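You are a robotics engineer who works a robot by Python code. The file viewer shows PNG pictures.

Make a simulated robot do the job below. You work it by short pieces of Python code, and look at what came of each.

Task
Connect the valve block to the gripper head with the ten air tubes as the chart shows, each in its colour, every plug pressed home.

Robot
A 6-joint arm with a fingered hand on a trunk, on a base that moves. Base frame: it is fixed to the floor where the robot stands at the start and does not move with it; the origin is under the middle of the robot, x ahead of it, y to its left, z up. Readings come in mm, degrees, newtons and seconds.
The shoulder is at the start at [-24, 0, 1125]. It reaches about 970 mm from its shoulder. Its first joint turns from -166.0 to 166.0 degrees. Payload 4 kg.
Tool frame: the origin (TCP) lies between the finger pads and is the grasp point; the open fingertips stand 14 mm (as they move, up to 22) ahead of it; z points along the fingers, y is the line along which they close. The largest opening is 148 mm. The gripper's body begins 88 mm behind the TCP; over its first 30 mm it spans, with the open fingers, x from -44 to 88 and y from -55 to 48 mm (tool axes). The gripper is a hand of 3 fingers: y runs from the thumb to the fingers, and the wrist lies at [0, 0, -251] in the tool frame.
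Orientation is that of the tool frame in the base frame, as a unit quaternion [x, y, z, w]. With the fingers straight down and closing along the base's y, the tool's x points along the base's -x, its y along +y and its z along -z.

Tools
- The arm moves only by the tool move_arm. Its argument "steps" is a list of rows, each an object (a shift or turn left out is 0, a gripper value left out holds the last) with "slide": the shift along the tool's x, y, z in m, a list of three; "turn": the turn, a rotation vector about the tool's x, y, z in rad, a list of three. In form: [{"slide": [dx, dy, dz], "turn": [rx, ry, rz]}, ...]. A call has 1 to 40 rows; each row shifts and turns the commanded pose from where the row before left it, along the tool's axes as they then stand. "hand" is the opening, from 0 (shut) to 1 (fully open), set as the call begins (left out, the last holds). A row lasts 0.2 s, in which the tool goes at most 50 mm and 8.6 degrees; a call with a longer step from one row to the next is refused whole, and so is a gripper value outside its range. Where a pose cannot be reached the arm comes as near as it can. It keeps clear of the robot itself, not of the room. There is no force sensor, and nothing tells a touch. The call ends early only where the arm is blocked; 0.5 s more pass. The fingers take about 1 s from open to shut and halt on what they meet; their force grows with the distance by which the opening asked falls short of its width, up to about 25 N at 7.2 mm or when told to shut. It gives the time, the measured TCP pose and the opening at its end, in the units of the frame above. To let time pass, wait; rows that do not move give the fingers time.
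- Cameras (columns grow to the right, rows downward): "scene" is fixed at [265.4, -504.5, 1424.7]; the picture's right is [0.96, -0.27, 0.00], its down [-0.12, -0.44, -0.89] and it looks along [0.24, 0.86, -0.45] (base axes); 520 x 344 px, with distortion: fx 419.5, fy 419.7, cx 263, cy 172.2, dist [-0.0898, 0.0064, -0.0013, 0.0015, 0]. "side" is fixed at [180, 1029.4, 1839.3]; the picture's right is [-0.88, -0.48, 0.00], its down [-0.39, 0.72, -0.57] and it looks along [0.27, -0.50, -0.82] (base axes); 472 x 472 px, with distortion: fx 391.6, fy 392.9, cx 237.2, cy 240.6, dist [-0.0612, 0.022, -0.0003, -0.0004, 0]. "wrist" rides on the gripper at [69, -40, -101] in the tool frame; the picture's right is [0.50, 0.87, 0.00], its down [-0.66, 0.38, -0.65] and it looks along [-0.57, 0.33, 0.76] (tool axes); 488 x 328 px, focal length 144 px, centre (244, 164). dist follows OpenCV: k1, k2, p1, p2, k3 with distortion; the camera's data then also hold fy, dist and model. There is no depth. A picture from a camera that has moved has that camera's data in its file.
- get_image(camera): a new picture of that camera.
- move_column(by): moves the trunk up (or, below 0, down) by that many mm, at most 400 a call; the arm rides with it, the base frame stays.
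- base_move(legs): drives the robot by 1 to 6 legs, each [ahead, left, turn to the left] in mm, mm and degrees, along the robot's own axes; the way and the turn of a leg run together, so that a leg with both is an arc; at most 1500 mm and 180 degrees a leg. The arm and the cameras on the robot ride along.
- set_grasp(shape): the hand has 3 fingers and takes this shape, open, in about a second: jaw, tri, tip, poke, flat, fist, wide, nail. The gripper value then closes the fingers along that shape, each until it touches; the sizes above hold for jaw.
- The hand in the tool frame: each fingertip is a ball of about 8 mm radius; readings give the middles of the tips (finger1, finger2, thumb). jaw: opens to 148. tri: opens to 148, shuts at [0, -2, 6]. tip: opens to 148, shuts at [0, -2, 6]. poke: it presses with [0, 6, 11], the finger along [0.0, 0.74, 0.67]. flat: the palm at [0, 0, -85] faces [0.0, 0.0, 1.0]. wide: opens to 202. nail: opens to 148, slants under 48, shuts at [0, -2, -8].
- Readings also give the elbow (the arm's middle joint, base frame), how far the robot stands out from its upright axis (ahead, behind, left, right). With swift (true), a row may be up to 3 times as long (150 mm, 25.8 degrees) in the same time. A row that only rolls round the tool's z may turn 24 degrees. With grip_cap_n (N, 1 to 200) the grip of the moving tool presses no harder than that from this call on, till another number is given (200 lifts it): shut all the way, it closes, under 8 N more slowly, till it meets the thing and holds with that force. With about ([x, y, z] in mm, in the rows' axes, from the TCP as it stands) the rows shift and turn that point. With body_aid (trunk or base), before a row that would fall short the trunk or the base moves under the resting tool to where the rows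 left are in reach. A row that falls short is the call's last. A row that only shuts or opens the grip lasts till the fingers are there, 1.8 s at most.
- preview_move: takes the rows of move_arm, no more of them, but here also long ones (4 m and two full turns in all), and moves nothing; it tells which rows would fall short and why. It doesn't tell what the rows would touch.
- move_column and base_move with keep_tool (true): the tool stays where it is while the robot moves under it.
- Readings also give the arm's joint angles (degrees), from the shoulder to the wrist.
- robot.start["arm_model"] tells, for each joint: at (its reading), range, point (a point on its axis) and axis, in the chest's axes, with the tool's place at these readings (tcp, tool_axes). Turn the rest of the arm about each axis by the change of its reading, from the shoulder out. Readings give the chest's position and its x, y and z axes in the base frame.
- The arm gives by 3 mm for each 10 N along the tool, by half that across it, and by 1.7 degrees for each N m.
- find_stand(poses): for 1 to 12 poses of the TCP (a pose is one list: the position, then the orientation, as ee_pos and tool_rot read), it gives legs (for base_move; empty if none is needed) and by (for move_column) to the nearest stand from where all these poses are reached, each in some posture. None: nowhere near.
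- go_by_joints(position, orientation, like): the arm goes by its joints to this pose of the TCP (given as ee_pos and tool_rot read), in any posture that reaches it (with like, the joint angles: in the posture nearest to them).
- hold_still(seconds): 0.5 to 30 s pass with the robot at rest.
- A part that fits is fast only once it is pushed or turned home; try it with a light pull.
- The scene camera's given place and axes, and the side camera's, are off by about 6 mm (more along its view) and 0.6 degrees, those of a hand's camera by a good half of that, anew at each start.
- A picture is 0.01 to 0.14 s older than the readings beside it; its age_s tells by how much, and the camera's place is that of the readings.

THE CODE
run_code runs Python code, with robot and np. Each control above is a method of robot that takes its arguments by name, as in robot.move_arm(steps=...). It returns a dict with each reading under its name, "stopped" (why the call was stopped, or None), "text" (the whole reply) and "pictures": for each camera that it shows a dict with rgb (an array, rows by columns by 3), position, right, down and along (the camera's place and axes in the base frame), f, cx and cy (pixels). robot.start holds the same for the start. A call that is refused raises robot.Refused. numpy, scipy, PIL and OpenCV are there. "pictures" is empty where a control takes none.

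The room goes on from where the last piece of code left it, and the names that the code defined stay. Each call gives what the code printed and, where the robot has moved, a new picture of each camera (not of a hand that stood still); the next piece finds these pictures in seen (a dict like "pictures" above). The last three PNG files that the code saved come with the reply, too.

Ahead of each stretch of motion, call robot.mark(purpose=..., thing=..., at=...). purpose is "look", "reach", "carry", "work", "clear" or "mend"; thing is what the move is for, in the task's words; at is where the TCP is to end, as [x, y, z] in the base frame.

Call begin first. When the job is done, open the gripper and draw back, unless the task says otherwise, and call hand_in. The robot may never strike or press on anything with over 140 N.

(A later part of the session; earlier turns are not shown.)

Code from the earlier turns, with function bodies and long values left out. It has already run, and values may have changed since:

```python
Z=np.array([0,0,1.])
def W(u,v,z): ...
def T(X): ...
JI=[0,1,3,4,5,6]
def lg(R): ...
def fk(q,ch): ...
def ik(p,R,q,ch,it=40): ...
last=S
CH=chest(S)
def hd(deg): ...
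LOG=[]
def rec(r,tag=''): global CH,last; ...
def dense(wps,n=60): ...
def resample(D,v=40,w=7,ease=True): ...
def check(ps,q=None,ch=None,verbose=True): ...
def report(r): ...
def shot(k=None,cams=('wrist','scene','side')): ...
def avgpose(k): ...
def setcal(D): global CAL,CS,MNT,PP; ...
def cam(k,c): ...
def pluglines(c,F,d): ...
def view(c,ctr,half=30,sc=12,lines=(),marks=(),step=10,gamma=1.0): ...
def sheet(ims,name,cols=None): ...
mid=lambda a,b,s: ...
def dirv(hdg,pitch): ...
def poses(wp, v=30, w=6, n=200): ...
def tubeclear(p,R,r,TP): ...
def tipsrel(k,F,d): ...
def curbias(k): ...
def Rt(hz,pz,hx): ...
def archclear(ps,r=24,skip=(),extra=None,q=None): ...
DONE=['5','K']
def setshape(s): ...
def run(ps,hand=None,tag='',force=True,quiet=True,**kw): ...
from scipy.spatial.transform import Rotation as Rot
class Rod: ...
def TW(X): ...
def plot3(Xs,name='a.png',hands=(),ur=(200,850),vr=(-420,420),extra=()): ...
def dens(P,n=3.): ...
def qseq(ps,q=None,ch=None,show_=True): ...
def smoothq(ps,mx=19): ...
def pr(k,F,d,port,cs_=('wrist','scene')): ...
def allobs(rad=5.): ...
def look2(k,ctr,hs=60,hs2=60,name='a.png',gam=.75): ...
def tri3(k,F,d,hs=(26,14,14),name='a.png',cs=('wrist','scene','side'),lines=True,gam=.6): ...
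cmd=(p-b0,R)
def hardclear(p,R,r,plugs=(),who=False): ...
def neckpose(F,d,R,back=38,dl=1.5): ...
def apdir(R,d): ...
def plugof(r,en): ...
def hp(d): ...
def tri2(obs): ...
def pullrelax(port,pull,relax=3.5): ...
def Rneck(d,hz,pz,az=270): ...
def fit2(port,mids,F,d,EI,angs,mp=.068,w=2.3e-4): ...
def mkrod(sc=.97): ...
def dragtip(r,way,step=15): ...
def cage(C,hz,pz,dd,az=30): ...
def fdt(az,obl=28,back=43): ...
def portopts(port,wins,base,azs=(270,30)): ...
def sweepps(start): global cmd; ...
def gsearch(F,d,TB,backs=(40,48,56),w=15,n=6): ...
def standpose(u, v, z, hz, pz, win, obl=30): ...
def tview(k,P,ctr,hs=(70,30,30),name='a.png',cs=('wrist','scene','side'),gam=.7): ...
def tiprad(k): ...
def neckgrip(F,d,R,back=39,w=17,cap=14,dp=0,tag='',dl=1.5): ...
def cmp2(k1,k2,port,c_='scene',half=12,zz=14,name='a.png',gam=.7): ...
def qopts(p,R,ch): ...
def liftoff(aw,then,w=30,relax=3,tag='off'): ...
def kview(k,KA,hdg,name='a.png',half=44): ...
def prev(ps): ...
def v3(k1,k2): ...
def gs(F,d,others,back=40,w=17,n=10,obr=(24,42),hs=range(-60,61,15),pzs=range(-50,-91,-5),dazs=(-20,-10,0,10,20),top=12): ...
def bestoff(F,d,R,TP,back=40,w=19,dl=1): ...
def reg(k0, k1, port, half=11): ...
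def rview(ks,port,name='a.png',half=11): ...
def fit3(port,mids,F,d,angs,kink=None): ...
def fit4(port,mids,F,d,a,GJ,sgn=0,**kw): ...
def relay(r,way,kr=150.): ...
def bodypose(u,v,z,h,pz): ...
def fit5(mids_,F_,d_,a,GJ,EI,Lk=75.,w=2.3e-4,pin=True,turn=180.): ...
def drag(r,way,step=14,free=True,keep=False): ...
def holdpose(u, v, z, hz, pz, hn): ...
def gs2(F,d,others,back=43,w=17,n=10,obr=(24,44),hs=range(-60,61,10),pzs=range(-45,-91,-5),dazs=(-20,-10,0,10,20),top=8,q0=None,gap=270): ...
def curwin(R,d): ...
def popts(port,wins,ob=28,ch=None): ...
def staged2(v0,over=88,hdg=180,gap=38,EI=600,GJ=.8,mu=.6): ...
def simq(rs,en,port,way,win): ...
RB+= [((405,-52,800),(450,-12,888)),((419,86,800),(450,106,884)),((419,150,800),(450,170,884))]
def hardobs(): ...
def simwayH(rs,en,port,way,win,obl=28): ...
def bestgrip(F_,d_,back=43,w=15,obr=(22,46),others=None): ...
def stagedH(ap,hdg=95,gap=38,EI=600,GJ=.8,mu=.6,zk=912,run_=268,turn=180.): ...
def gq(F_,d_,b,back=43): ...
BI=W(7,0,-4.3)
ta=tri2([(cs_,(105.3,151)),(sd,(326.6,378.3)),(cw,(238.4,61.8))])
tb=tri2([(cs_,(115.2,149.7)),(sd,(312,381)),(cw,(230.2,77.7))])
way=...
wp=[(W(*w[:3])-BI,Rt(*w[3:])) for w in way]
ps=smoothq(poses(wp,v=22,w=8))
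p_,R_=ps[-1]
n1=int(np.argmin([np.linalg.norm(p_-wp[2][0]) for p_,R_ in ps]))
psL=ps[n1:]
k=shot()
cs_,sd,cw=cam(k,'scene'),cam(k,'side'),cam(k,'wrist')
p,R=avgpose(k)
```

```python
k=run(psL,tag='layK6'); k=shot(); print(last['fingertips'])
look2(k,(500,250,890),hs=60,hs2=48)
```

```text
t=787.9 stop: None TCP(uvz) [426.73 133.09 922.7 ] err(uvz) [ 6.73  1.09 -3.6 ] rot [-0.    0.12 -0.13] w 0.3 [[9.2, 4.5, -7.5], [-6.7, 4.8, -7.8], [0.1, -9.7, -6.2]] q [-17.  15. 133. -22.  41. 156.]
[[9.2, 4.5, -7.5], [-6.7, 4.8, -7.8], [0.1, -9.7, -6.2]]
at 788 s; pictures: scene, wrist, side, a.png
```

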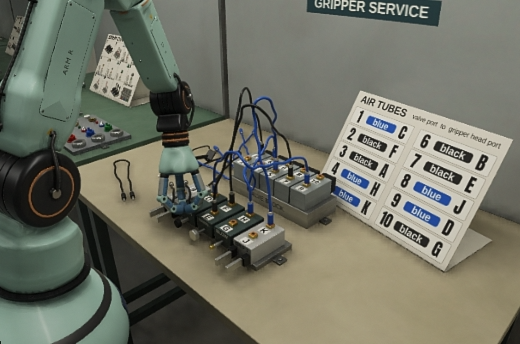

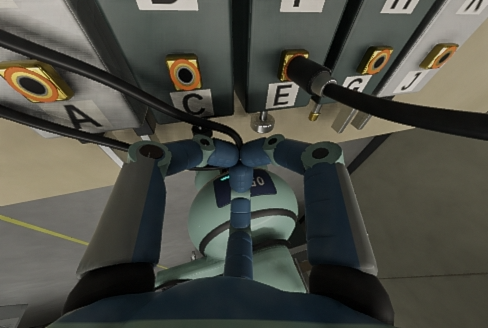

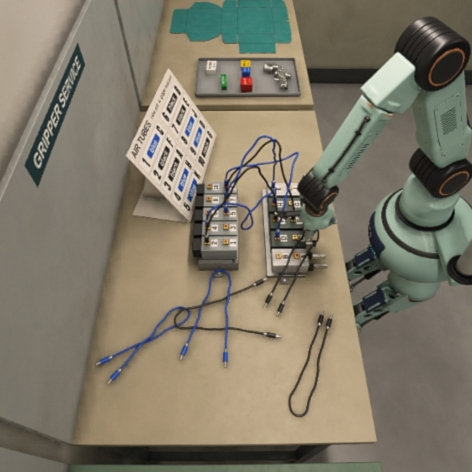

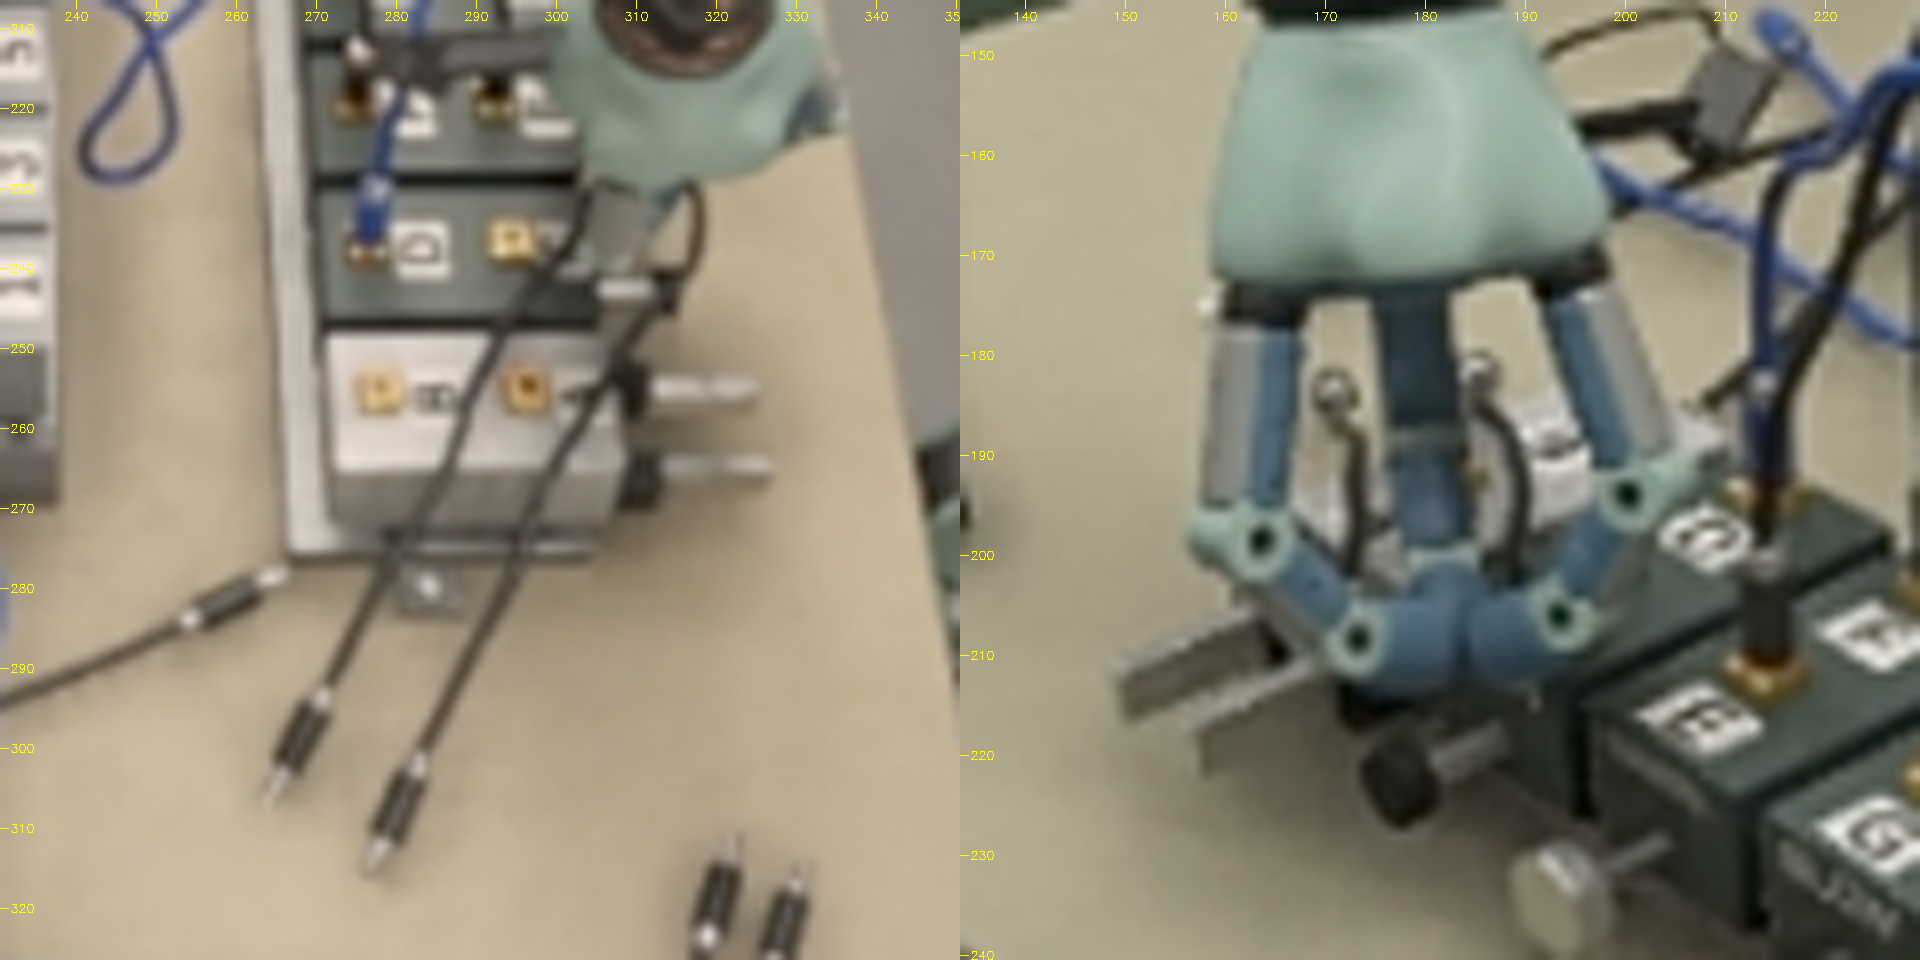

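```python
p,R=cmd; BI=curbias(k)
pe=(W(490,290,1040)-BI,Rt(240,-88,-20))
ps=[(p-Z*3,R),(p-Z*3,R),(p-R[:,2]*10,R)]; ps+=resample(dense([ps[-1],(p-R[:,2]*35+W(-8,12,0),R),(W(445,220,1010)-BI,mid(R,pe[1],.5)),pe]),26,6); check(ps); print(archclear([(p_+BI,R_) for p_,R_ in ps],19))
robot.mark(purpose='clear',thing='black tube for port 6 to port B',at=[float(x) for x in ps[-1][0]])
k=run(ps,hand=22/148,tag='relK6'); k=shot()
look2(k,(500,250,890),hs=60,hs2=40)
```

```text
rows 13 ik True margin 13 maxdq 4 min|j5| 40 clear 17 head:fing q [-31.   7. 116.  -6.  53. 145.]
[-4, -4, 5, 17, 42, 54, 59, 68, 80, 93, 107, 117, 121]
t=790.8 stop: None TCP(uvz) [ 490.36  289.8  1039.7 ] err(uvz) [ 6.7   0.14 -3.84] rot [-0.31  0.32  0.11] w 22.1 [[16.2, 9.6, -8.6], [-17.3, 10.4, -8.1], [-0.4, -18.8, -7.5]] q [-30.   8. 115.  -6.  53. 144.]
at 791 s; pictures: scene, wrist, side, a.png
```

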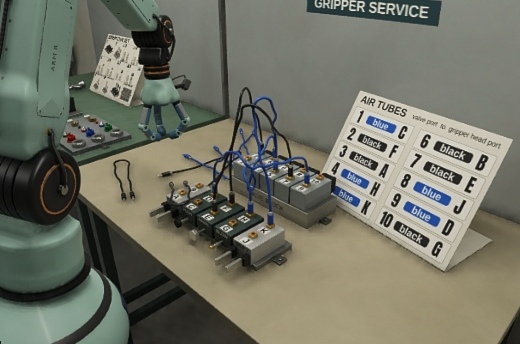

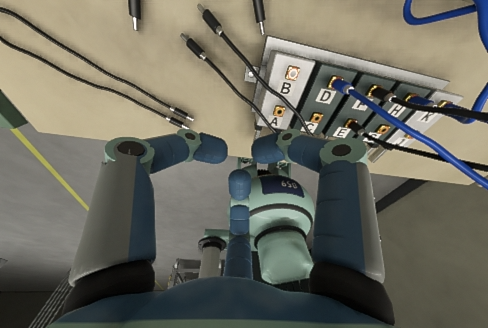

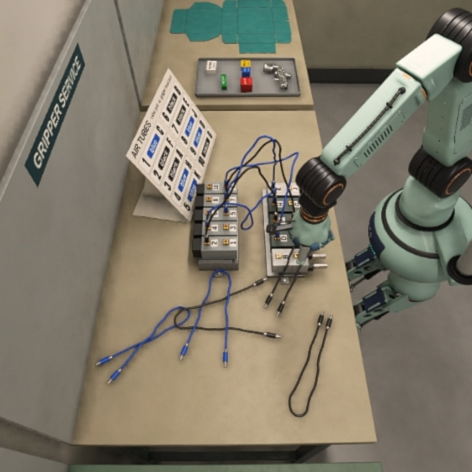

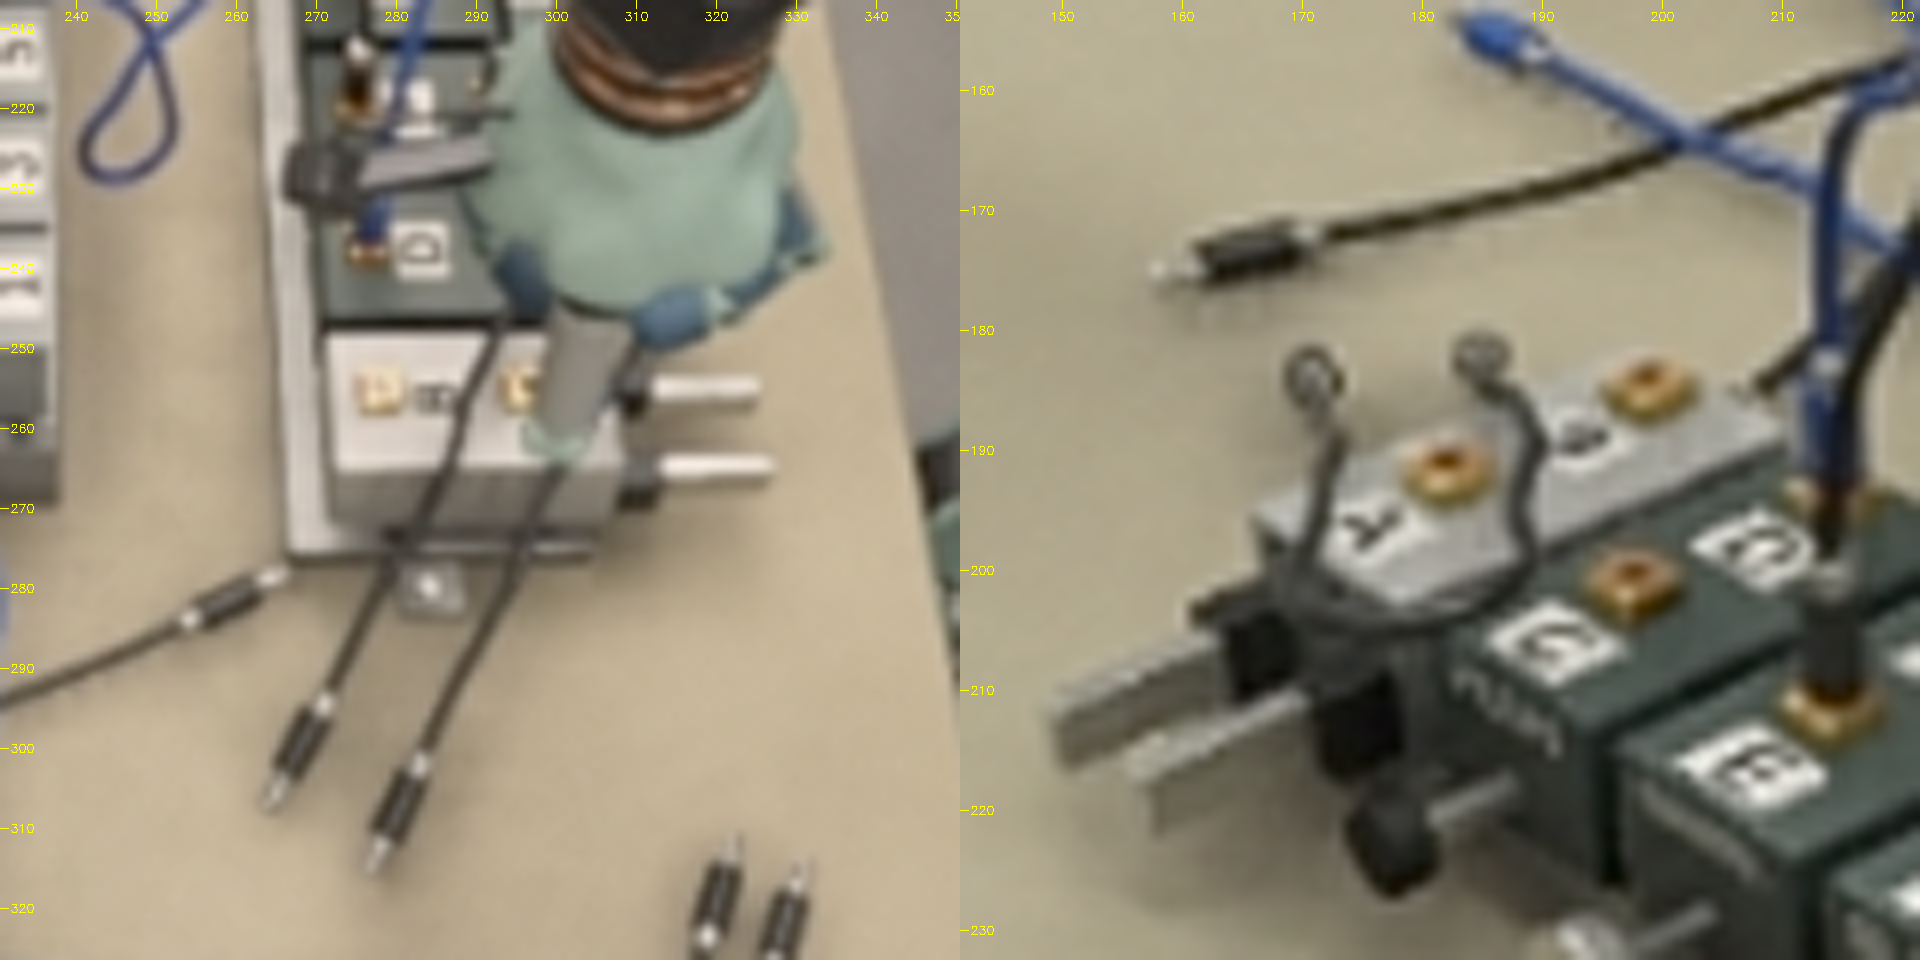

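```python
cs_,sd,cw=cam(k,'scene'),cam(k,'side'),cam(k,'wrist')
Fi=tri2([(cs_,(184.5,182)),(sd,(266,302.3))]); Fo=tri2([(cs_,(170.3,183.7)),(sd,(278.5,311))])
di=dirv(58,-25); do=dirv(60,-20)
ims=[view(cw,np.array([203,35]),32,14,pluglines(cw,Fi,di)+pluglines(cw,Fo,do),gamma=.7,step=5),view(sd,np.array([275,302]),16,28,pluglines(sd,Fi,di)+pluglines(sd,Fo,do),gamma=.7,step=5)]
sheet(ims,'a.png',2)
for X_,d_ in ((Fi,di),(Fo,do)): pr(k,X_,d_,'B',('wrist','scene','side'))
```

```text
[573.8 344.5 860.5] [[0.5, -0.1], [0.4, 0.2]]
[541.1 369.3 857.8] [[0.3, -0.1], [0.3, 0.2]]
wrist {'tip': (199.4, 6.2), 'front': (207.0, 15.2), 'rear': (219.9, 30.5), 'end': (223.5, 34.8)} hole [292.9  73.7]
scene {'tip': (184.9, 181.7), 'front': (185.0, 181.9), 'rear': (185.1, 182.2), 'end': (185.1, 182.4)} hole [198.9 183.9]
side {'tip': (264.1, 307.1), 'front': (266.4, 302.5), 'rear': (270.5, 294.7), 'end': (271.7, 292.4)} hole [278.1 255. ]
wrist {'tip': (181.9, 34.6), 'front': (189.5, 42.5), 'rear': (202.5, 55.8), 'end': (206.1, 59.6)} hole [292.9  73.7]
scene {'tip': (170.5, 183.0), 'front': (170.6, 183.6), 'rear': (170.8, 184.7), 'end': (170.9, 185.1)} hole [198.9 183.9]
side {'tip': (276.5, 315.8), 'front': (278.8, 311.2), 'rear': (282.7, 303.2), 'end': (283.9, 300.9)} hole [278.1 255. ]
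at 791 s; pictures: a.png
```

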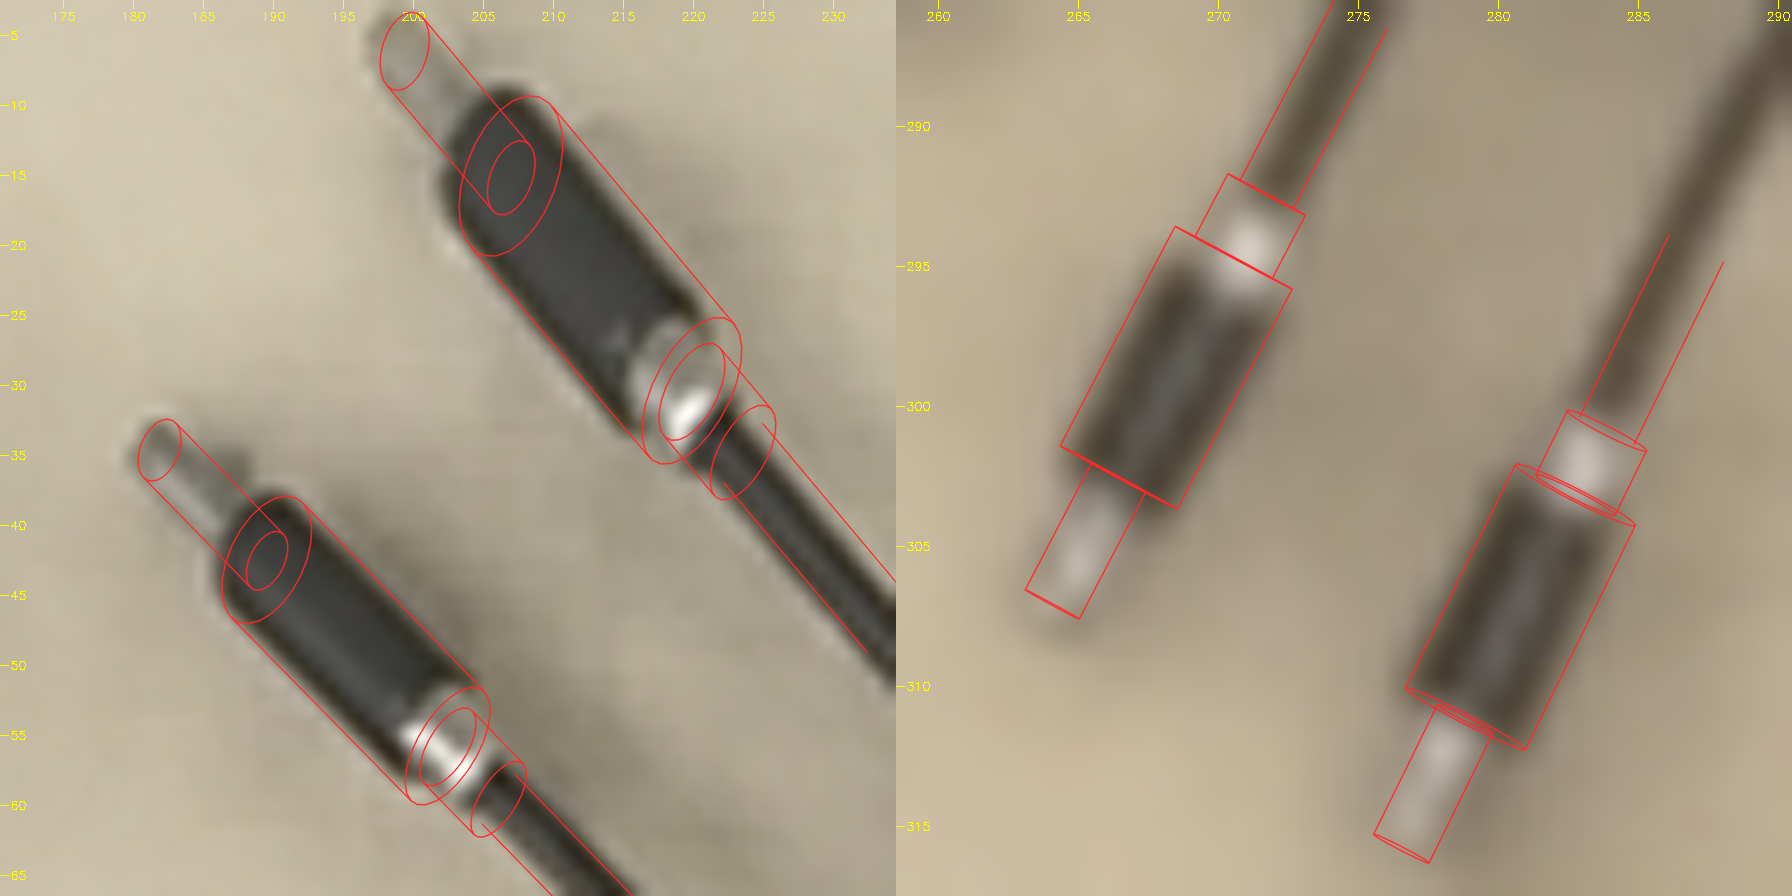

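```python
Fi,di=W(573.3,344.8,859.5),dirv(58,-26); Fo,do=W(541.3,369.3,857.8),dirv(61,-19)
RB+=[(tuple(T(PP[n])-[7,7,12]),tuple(T(PP[n])+[7,7,0])) for n in ('A','C')]
legI=TW(dens(np.array([T(Fi),T(Fi-31*di),T(Fi-70*di),[513,250,909.5],[495,210,910],[460,160,916]]),3)); legO=TW(dens(np.array([T(Fo),T(Fo-31*do),T(Fo-80*do),[472,250,909.5],[450,212,912],[415,165,918]]),3))
def fitH(EI,GJ):
    r=Rod(EI=EI,mp=.068,w=2.3e-4,GJ=GJ); r.L=r.L.copy(); r.L[1:-1]*=.97
    P=np.array([T(Fo+14*do),T(Fo-31*do),[472,250,910],[450,212,912],[415,165,918],[412,143,920],[426,131,920],[445,135,919],[460,160,916],[495,210,910],[513,250,910],T(Fi-31*di),T(Fi+14*di)])
    r.setcurve(P,T(hd(330))); r.obs=allobs(); r.hand=hardobs()
    for _ in range(20): r.relax(8)
    return r
out=[]
for EI,GJ in ((650,.8),(400,.05)):
    rs=fitH(EI,GJ); print([(T(plugof(rs,e)[0]).round(),hp(plugof(rs,e)[1])) for e in (0,1)])
    for en,Fs in ((0,T(Fo)),(1,T(Fi))):
        for win in (225,275):
            print(en,win,end=''); r,Xs=simwayH(rs,en,'B',[(Fs[0],Fs[1]-10,920,60,-40,240),(548,280,985,60,-70,(240+win)/2)],win); out.append(r.X())
plot3(out[:4],vr=(-100,700)); plot3(out[4:],'b.png',vr=(-100,700))
BI=curbias(k); print('outer'); gs2(Fo,do,legI,w=15,obr=(24,46),n=6,q0=np.array([-25,25,130,30,20,100.]))
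```

```text
[(array([541., 369., 858.]), (60, -20)), (array([575., 347., 859.]), (58, -24))]
0 225   other [569. 342. 859.] (60, -25) kink [435. 120. 917.] grip (11.5, 'head', 43, 30, -63) step 0.01
0 275   other [567. 343. 859.] (61, -25) kink [453. 112. 916.] grip (12.3, 'table', 43, 31, -63) step 0.01
1 225   other [535. 361. 855.] (43, -8) kink [340. 205. 951.] grip (-0.3, 'table', 43, 43, -51) step 0.01
1 275   other [534. 353. 854.] (49, -7) kink [348. 183. 941.] grip (-4.7, 'table', 43, 34, -48) step 0.02
[(array([541., 369., 858.]), (60, -19)), (array([575., 346., 859.]), (58, -24))]
0 225   other [573. 343. 859.] (60, -24) kink [417. 138. 910.] grip (11.3, 'table', 44, 30, -63) step 0.01
0 275   other [572. 343. 859.] (59, -24) kink [418. 138. 910.] grip (11.2, 'table', 44, 29, -63) step 0.01
1 225   other [542. 364. 857.] (62, -18) kink [371. 173. 923.] grip (6.2, 'table', 43, 47, -60) step 0.04
1 275   other [542. 364. 857.] (62, -18) kink [372. 171. 923.] grip (6.2, 'table', 43, 47, -60) step 0.04
outer
   (np.float64(1.8), 2.1, 3.9, 36, 31, -45, 270, ('table', 'f1.0')) True [-31.  30. 146.   4. -47. 121.] [108]
   (np.float64(1.6), 4.2, 3.9, 43, 31, -55, 280, ('table', 'f1.0')) True [-32.  25. 141.   7. -28. 117.] [110]
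   (np.float64(1.6), 3.2, 2.4, 39, 31, -50, 270, ('table', 'f1.0')) True [-31.  27. 144.   5. -38. 125.] [109]
   (np.float64(1.4), 3.0, 7.2, 44, 21, -50, 270, ('table', 'f1.0')) True [-37.  28. 143.  22. -38. 111.] [117]
   (np.float64(1.2), 3.0, 5.4, 39, 31, -50, 280, ('table', 'f1.0')) True [-31.  27. 144.   5. -38. 115.] [109]
   (np.float64(1.0), 3.1, 3.4, 35, 41, -50, 290, ('table', 'f1.0')) True [-26.  27. 143. 168.  36. -58.] [96]
at 791 s; pictures: a.png, b.png
```

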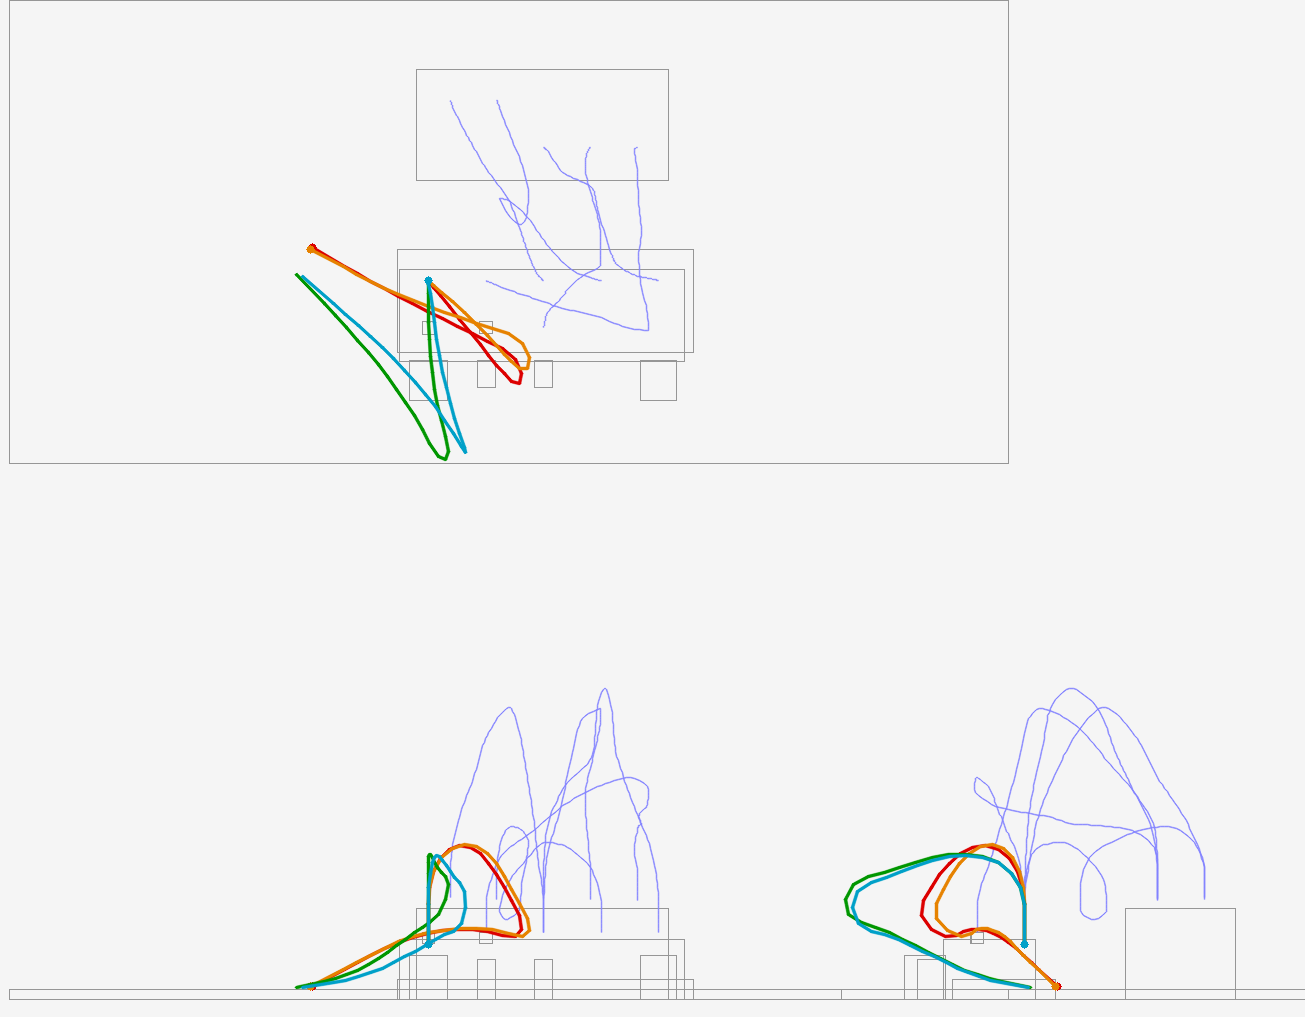

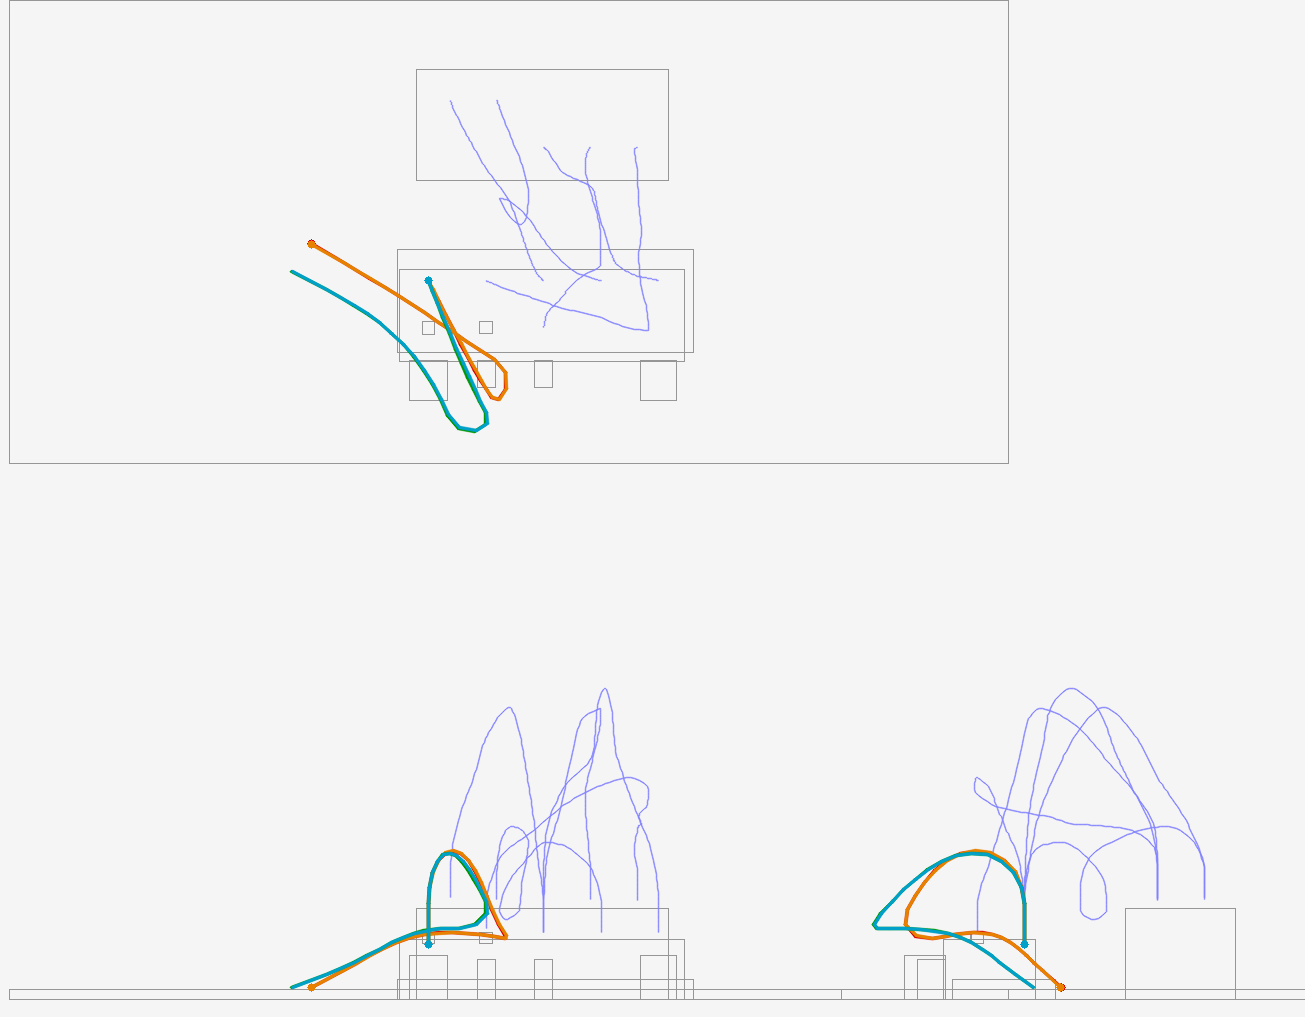

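```python
F,d=Fo,do
def hoverpath(F,d,Rg,back=43,dist=19,via=(),dl=0,v=18,w=6):
    pg,_=neckpose(F,d,Rg,back=back,dl=dl); ad=apdir(Rg,d); wp=list(via)+[(pg+ad*(dist+22)-BI,Rg),(pg+ad*dist-BI,Rg)]
    return smoothq(poses(wp,v=v,w=w)),(pg-BI,Rg)
for hz_,pz_,az_ in ((33,-53,275),(85,-55,265),(75,-57,270)):
    Rg=Rneck(d,hz_,pz_,az_); ps,gp_=hoverpath(F,d,Rg); print(hz_,pz_,'ob %.0f'%np.degrees(np.arccos(d@Rg[:,2])),hardclear(gp_[0]+BI,Rg,15.5,DONE,True),tubeclear(gp_[0]+BI,Rg,15.5,legI).round(1)); qseq(ps+[gp_]); prev(ps+[gp_])
```

```text
33 -53 ob 40 (3.9, 'table', 'f1.0') 2.1
j3 [118, 123, 127, 132, 136, 137, 138, 139, 140, 141, 142, 142, 143, 144, 145, 144, 144, 143, 142]
j4 [-7, -8, -10, -14, -26, -32, -43, -62, -93, -120, -139, -150, -157, -169, -172, -174, -175, -176, -177]
j5 [49, 41, 32, 22, 12, 10, 7, 6, 5, 5, 7, 9, 11, 19, 24, 27, 29, 29, 31]
j6 [145, 145, 146, 149, 160, 166, 176, 195, 226, 252, 271, 282, 289, 299, 302, 303, 304, 304, 305]
preview: would fall short: row 8, 10, 12, 14, 15, 16 (row 8: joint 6 at its end (1 is at the shoulder); short by 4.0 mm and 1.0 degrees; another posture of the arm reaches the last pose; with body_aid the robot looks for a place from which the rows are in reach) | fingertips at the last pose, as now bent (base frame): [[307.0, 536.0, 886.0], [278.0, 529.0, 871.0], [280.0, 556.0, 890.0]]
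85 -55 ob 40 (-1.8, 'head', 'f0.15') -5.6
j3 [116, 117, 118, 119, 121, 122, 124, 125, 126, 126, 126, 127, 127, 127]
j4 [-3, 3, 9, 17, 26, 36, 47, 56, 64, 70, 74, 76, 78, 82]
j5 [51, 48, 45, 42, 40, 38, 36, 35, 35, 34, 33, 32, 32, 31]
j6 [143, 139, 135, 129, 123, 115, 106, 98, 91, 85, 81, 78, 77, 72]
preview: every row is in reach | fingertips at the last pose, as now bent (base frame): [[307.0, 529.0, 872.0], [276.0, 536.0, 885.0], [302.0, 557.0, 891.0]]
75 -57 ob 39 (3.2, 'head', 'f0.15') -6.1
j3 [117, 119, 121, 123, 126, 128, 129, 130, 131, 131, 131, 131, 130]
j4 [-4, 2, 10, 19, 32, 46, 60, 71, 79, 85, 89, 90, 96]
j5 [50, 45, 40, 35, 31, 28, 27, 27, 27, 26, 26, 26, 26]
j6 [143, 138, 132, 124, 113, 99, 86, 75, 67, 61, 57, 56, 50]
preview: every row is in reach | fingertips at the last pose, as now bent (base frame): [[309.0, 531.0, 874.0], [276.0, 533.0, 881.0], [297.0, 557.0, 892.0]]
at 791 s; pictures: scene, wrist, side
```

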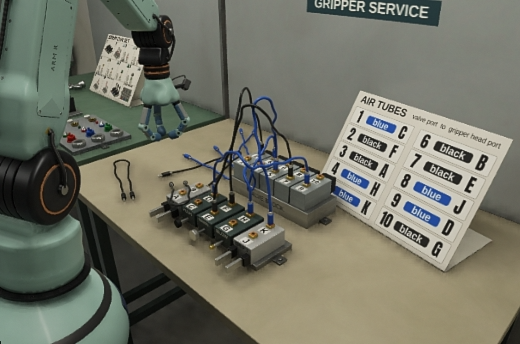

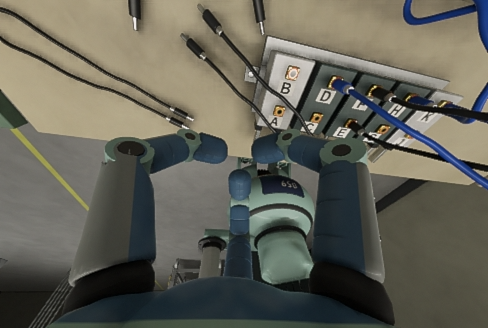

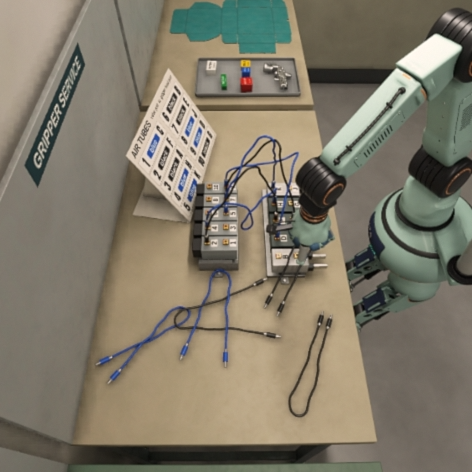

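```python
print([ (j.get('range')) for j in robot.start['arm_model']['joints']] if 'joints' in robot.start['arm_model'] else robot.start['arm_model'])
for hz_ in (35,42,50,58):
    for pz_ in (-52,-57):
        row=[]
        for az_ in (270,278):
            Rg=Rneck(d,hz_,pz_,az_); pg,_=neckpose(F,d,Rg,back=42,dl=0); row.append((az_,hardclear(pg,Rg,15,DONE,True)[0],round(float(tubeclear(pg,Rg,15,legI)),1)))
        q,_=ik(pg-BI,Rg,np.array([-20,27,138,140,25,0.]),CH); print(hz_,pz_,'ob %.0f'%np.degrees(np.arccos(d@Rg[:,2])),row,q.round())
```

```text
{'at': [2.01, -9.84, 0.0, 103.11, 0.27, 79.11, -92.05], 'range': [[-164.0, 164.0], [-84.0, 118.0], [0.0, 0.0], [2.0, 147.0], [-164.0, 164.0], [-115.0, 115.0], [-172.0, 172.0]], 'point': [[30.0, 0.0, -167.5], [30.0, 0.0, 0.0], [10.8, 0.7, 110.7], [3.5, 0.9, 375.4], [116.0, -3.0, 407.0], [350.5, -11.3, 393.6], [359.8, -11.3, 324.2]], 'axis': [[0.0, 0.0, -1.0], [0.0352, 0.9994, 0.0], [0.0, 0.0, 0.0], [0.0352, 0.9994, 0.0], [0.9978, -0.0351, -0.0571], [0.0354, 0.9994, 0.0047], [0.1326, -0.0001, -0.9912]], 'slides': [False, False, False, False, False, False, False], 'tcp': [383.7, -11.3, 145.2], 'tool_axes': [[-0.9912, 0.0, -0.1326], [0.0, 1.0, -0.0001], [0.1326, -0.0001, -0.9912]]}
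35 -52 ob 39 [(270, 3.9, -0.3), (278, 3.6, 2.5)] [-30.  26. 142. 179.  33. -55.]
35 -57 ob 43 [(270, 5.1, -0.7), (278, 4.8, 1.6)] [-30.  25. 139. 181.  24. -53.]
42 -52 ob 36 [(270, 4.6, -5.3), (278, 4.0, -1.8)] [-26.  26. 142. 166.  32. -43.]
42 -57 ob 41 [(270, 5.7, -4.8), (278, 5.2, -2.1)] [-27.  25. 139. 166.  23. -38.]
50 -52 ob 34 [(270, 5.7, -11.4), (278, 4.9, -7.7)] [-22.  27. 140. 151.  31. -26.]
50 -57 ob 39 [(270, 6.7, -9.9), (278, 6.0, -6.5)] [-24.  25. 138. 149.  22. -20.]
58 -52 ob 33 [(270, 7.0, -9.8), (278, 6.4, -12.6)] [-19.  27. 138. 136.  31.  -7.]
58 -57 ob 38 [(270, 8.0, -12.5), (278, 7.1, -10.9)] [-21.  25. 136. 131.  23.   0.]
at 791 s; pictures: none, as the robot has not moved
```

```python
Rg=Rneck(d,31,-52,274); pg,_=neckpose(F,d,Rg,back=42.5,dl=0); ad=apdir(Rg,d)
print(np.degrees(np.arccos(d@Rg[:,2])),hardclear(pg,Rg,15.5,DONE,True),tubeclear(pg,Rg,15.5,legI).round(1))
psA=smoothq(poses([(W(505,315,985)-BI,Rt(31,-84,-40))],v=18,w=5)); qa=qseq(psA)[-1]
ph=pg+ad*42; qb,ok=ik(ph-BI,Rg,np.array([-32,22,143,7,-28,117.]),CH); print(ok,qb.round())
for t in np.linspace(0,1,7):
    p_,R_=fk(qa+(qb-qa)*t,CH)[:2]; print(T(p_).round(),hp(R_[:,2]),hardclear(p_,R_,19,DONE,True))
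def gojoints(p,R,q,tag='joints'):
    global cmd
    b=curbias(len(LOG)-1); like=np.zeros(7); like[JI]=q
    r=robot.go_by_joints(position=[float(x) for x in p],orientation=[float(x) for x in Rot.from_matrix(R).as_quat()],like=[float(x) for x in like])
    kk=rec(r,tag); shot(kk); pm,Rm=avgpose(kk); cmd=(pm-b,R.copy()); LOG[kk]['cmd']=(cmd[0].copy(),cmd[1].copy()); report(r); print('off target',T(pm-p).round(1),np.degrees(lg(Rm@R.T)).round(2)); return kk
```

```text
40.475697907074895 (3.4, 'table', 'f1.0') 3.1
j3 [116, 117, 119, 120, 120, 121]
j4 [-6, -6, -6, -6, -7, -7]
j5 [51, 47, 43, 39, 37, 36]
j6 [147, 152, 157, 162, 165, 167]
True [-34.  18. 145.  10. -29. 120.]
[499. 316. 989.] (31, -84) (82.3, 'head', 'f0.0')
[498. 332. 967.] (43, -78) (76.2, 'head', 'f0.3')
[497. 344. 949.] (45, -73) (72.3, 'head', 'f0.6')
[496. 350. 935.] (43, -67) (64.8, 'table', 'f1.0')
[496. 350. 926.] (40, -62) (53.6, 'table', 'f1.0')
[496. 345. 920.] (36, -57) (46.4, 'table', 'f1.0')
[496. 334. 919.] (31, -52) (43.7, 'table', 'f1.0')
at 791 s; pictures: none, as the robot has not moved
```

```python
psA=smoothq(poses([(W(502,318,985)-BI,Rt(31,-84,-18))],v=14,w=5))
robot.mark(purpose='reach',thing='first plug of the black tube for port B',at=[float(x) for x in pg])
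setshape('jaw')
k=run(psA,hand=21/148,tag='toB1'); print(last['grip_width'])
ph=pg+ad*30; qb,ok=ik(ph-BI,Rg,qb,CH)
k=gojoints(ph,Rg,qb,'hoverB'); BI=curbias(k); print(last['grip_width']); tipsrel(k,F,d)
tri3(k,F,d,hs=(26,14,14))
```

```text
t=793.6 stop: None TCP(uvz) [503.69 320.51 984.6 ] err(uvz) [ 7.58  1.19 -4.33] rot [-0.21  0.26 -0.27] w 35.1 [[19.1, 11.2, 5.8], [-19.0, 11.0, 5.4], [-0.5, -31.0, 5.5]] q [-32.  12. 120.  -7.  36. 145.]
35.1
t=795.7 stop: None TCP(uvz) [506.47 332.82 904.5 ] err(uvz) [ 7.3   1.18 -3.95] rot [ 0.08 -0.26  0.03] w 20.8 [[16.4, 8.7, 5.5], [-15.4, 9.1, 6.0], [-0.1, -17.9, 6.2]] q [-32.  22. 144.   7. -31. 121.]
off target [-0.3 -1.1  0. ] [ 0.24 -0.16  0.05]
20.8
tips: dist to axis [28.1 22.2 39.5] along [-62.8 -64.1 -45.9]
wrist {'tip': (221.5, 107.4), 'front': (227.3, 115.1), 'rear': (238.2, 129.8), 'end': (241.6, 134.3)}
scene {'tip': (170.5, 182.9), 'front': (170.7, 183.6), 'rear': (171.1, 184.9), 'end': (171.2, 185.2)}
side {'tip': (276.5, 315.8), 'front': (278.7, 311.2), 'rear': (282.5, 303.1), 'end': (283.6, 300.8)}
at 796 s; pictures: scene, wrist, side, a.png
```

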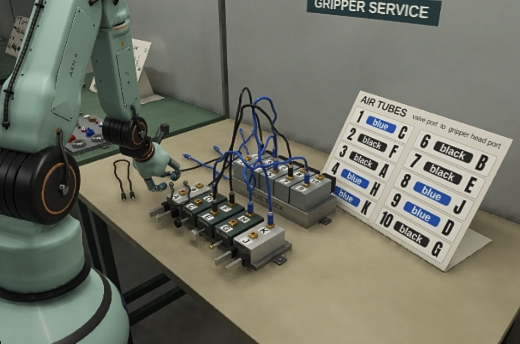

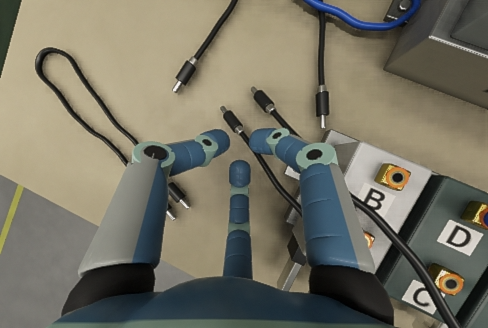

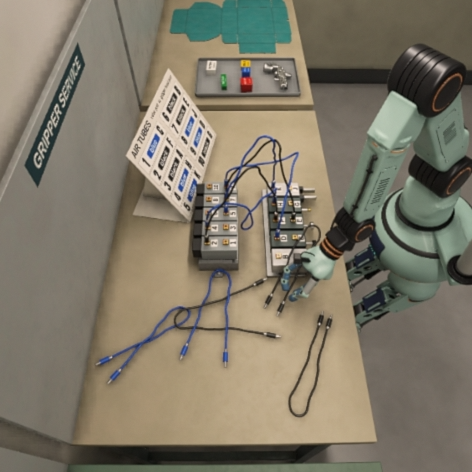

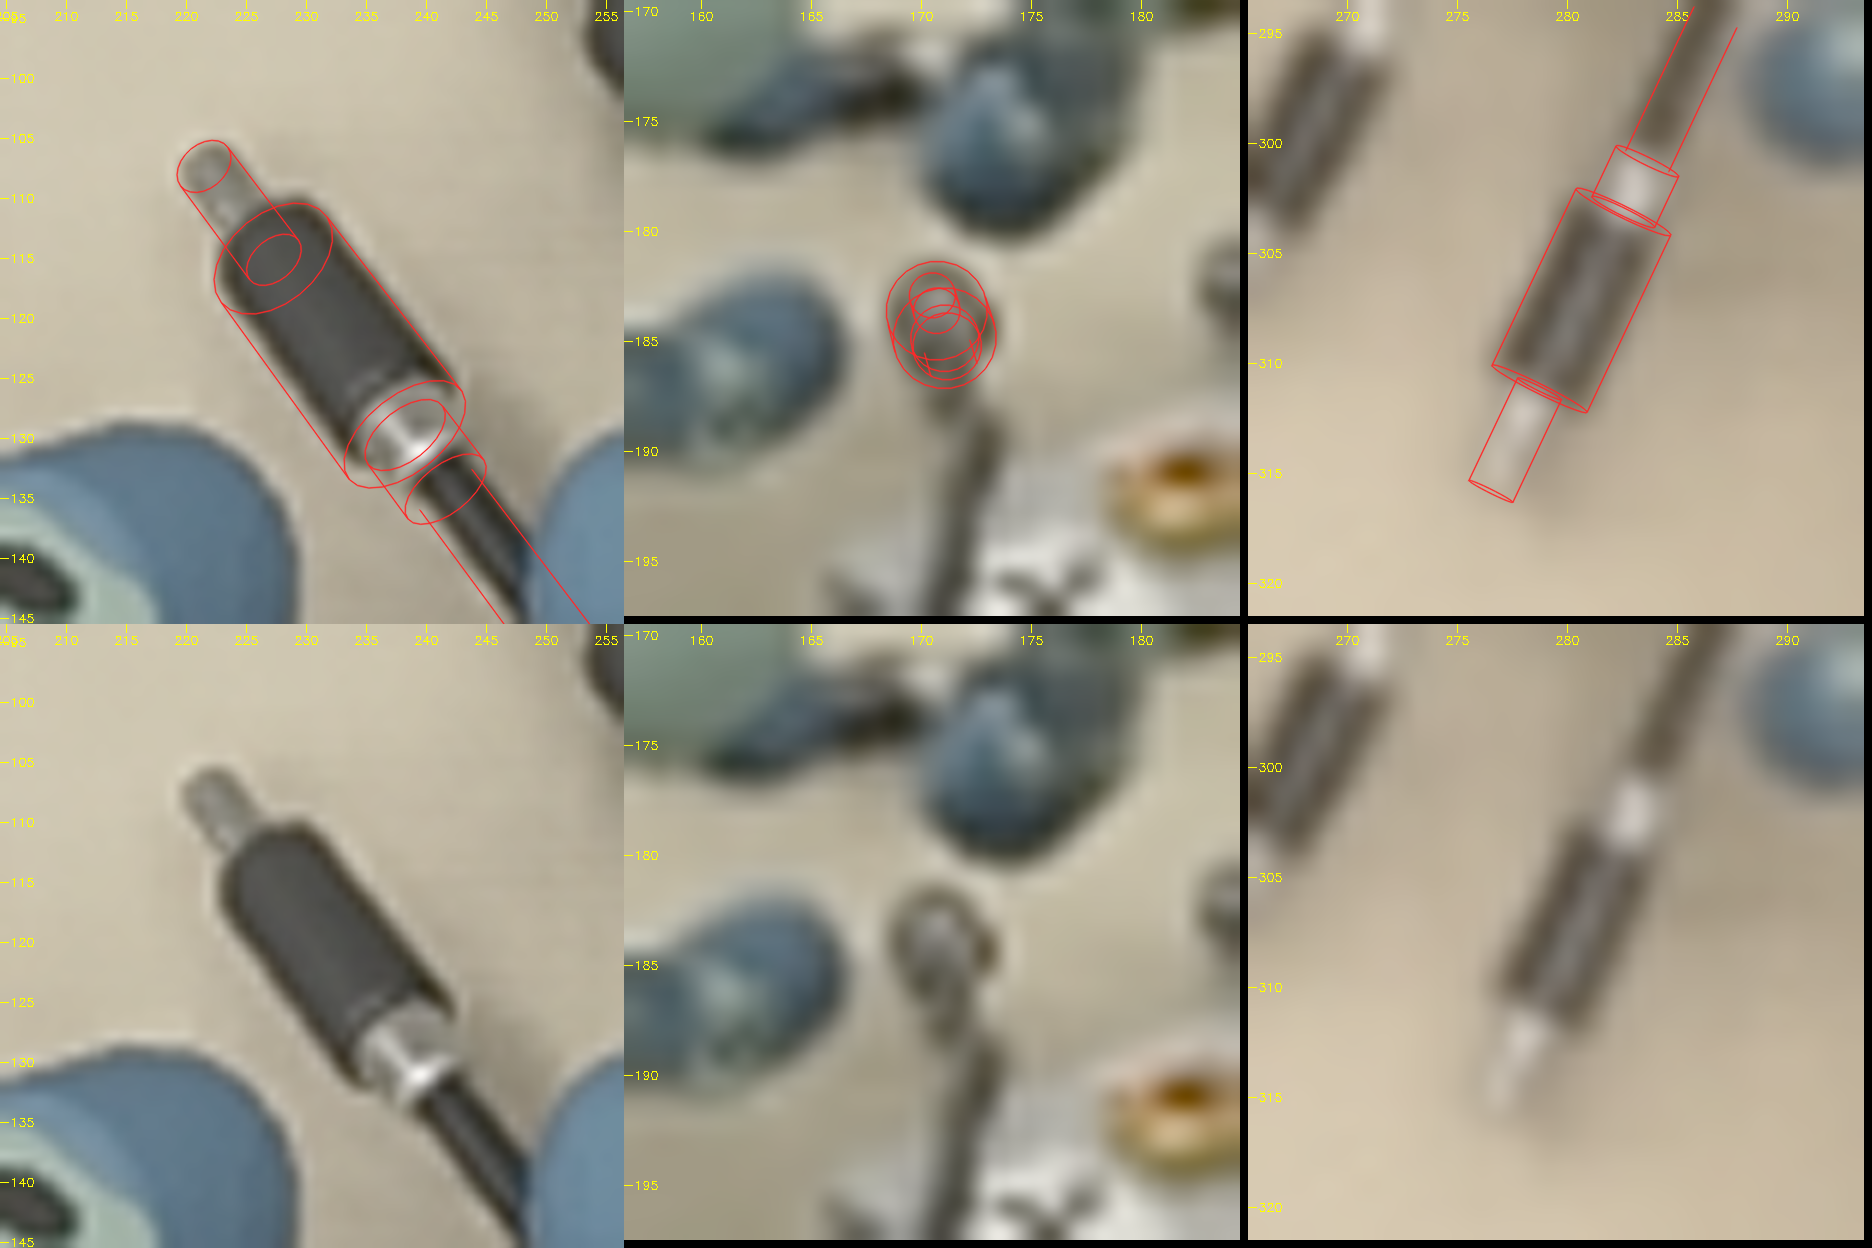

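```python
import time, inspect
k=len(LOG)-1
tri3(k,F,d,hs=(40,20,20))
print(last['joint angles'],last['grip_width'],T(avgpose(k)[0]))
```

```text
wrist {'tip': (221.5, 107.4), 'front': (227.3, 115.1), 'rear': (238.2, 129.8), 'end': (241.6, 134.3)}
scene {'tip': (170.5, 182.9), 'front': (170.7, 183.6), 'rear': (171.1, 184.9), 'end': (171.2, 185.2)}
side {'tip': (276.5, 315.8), 'front': (278.7, 311.2), 'rear': (282.5, 303.1), 'end': (283.6, 300.8)}
[-32.1, 21.7, 0.0, 144.2, 7.1, -30.9, 121.2] 20.8 [506.34 331.68 903.87]
at 796 s; pictures: a.png
```

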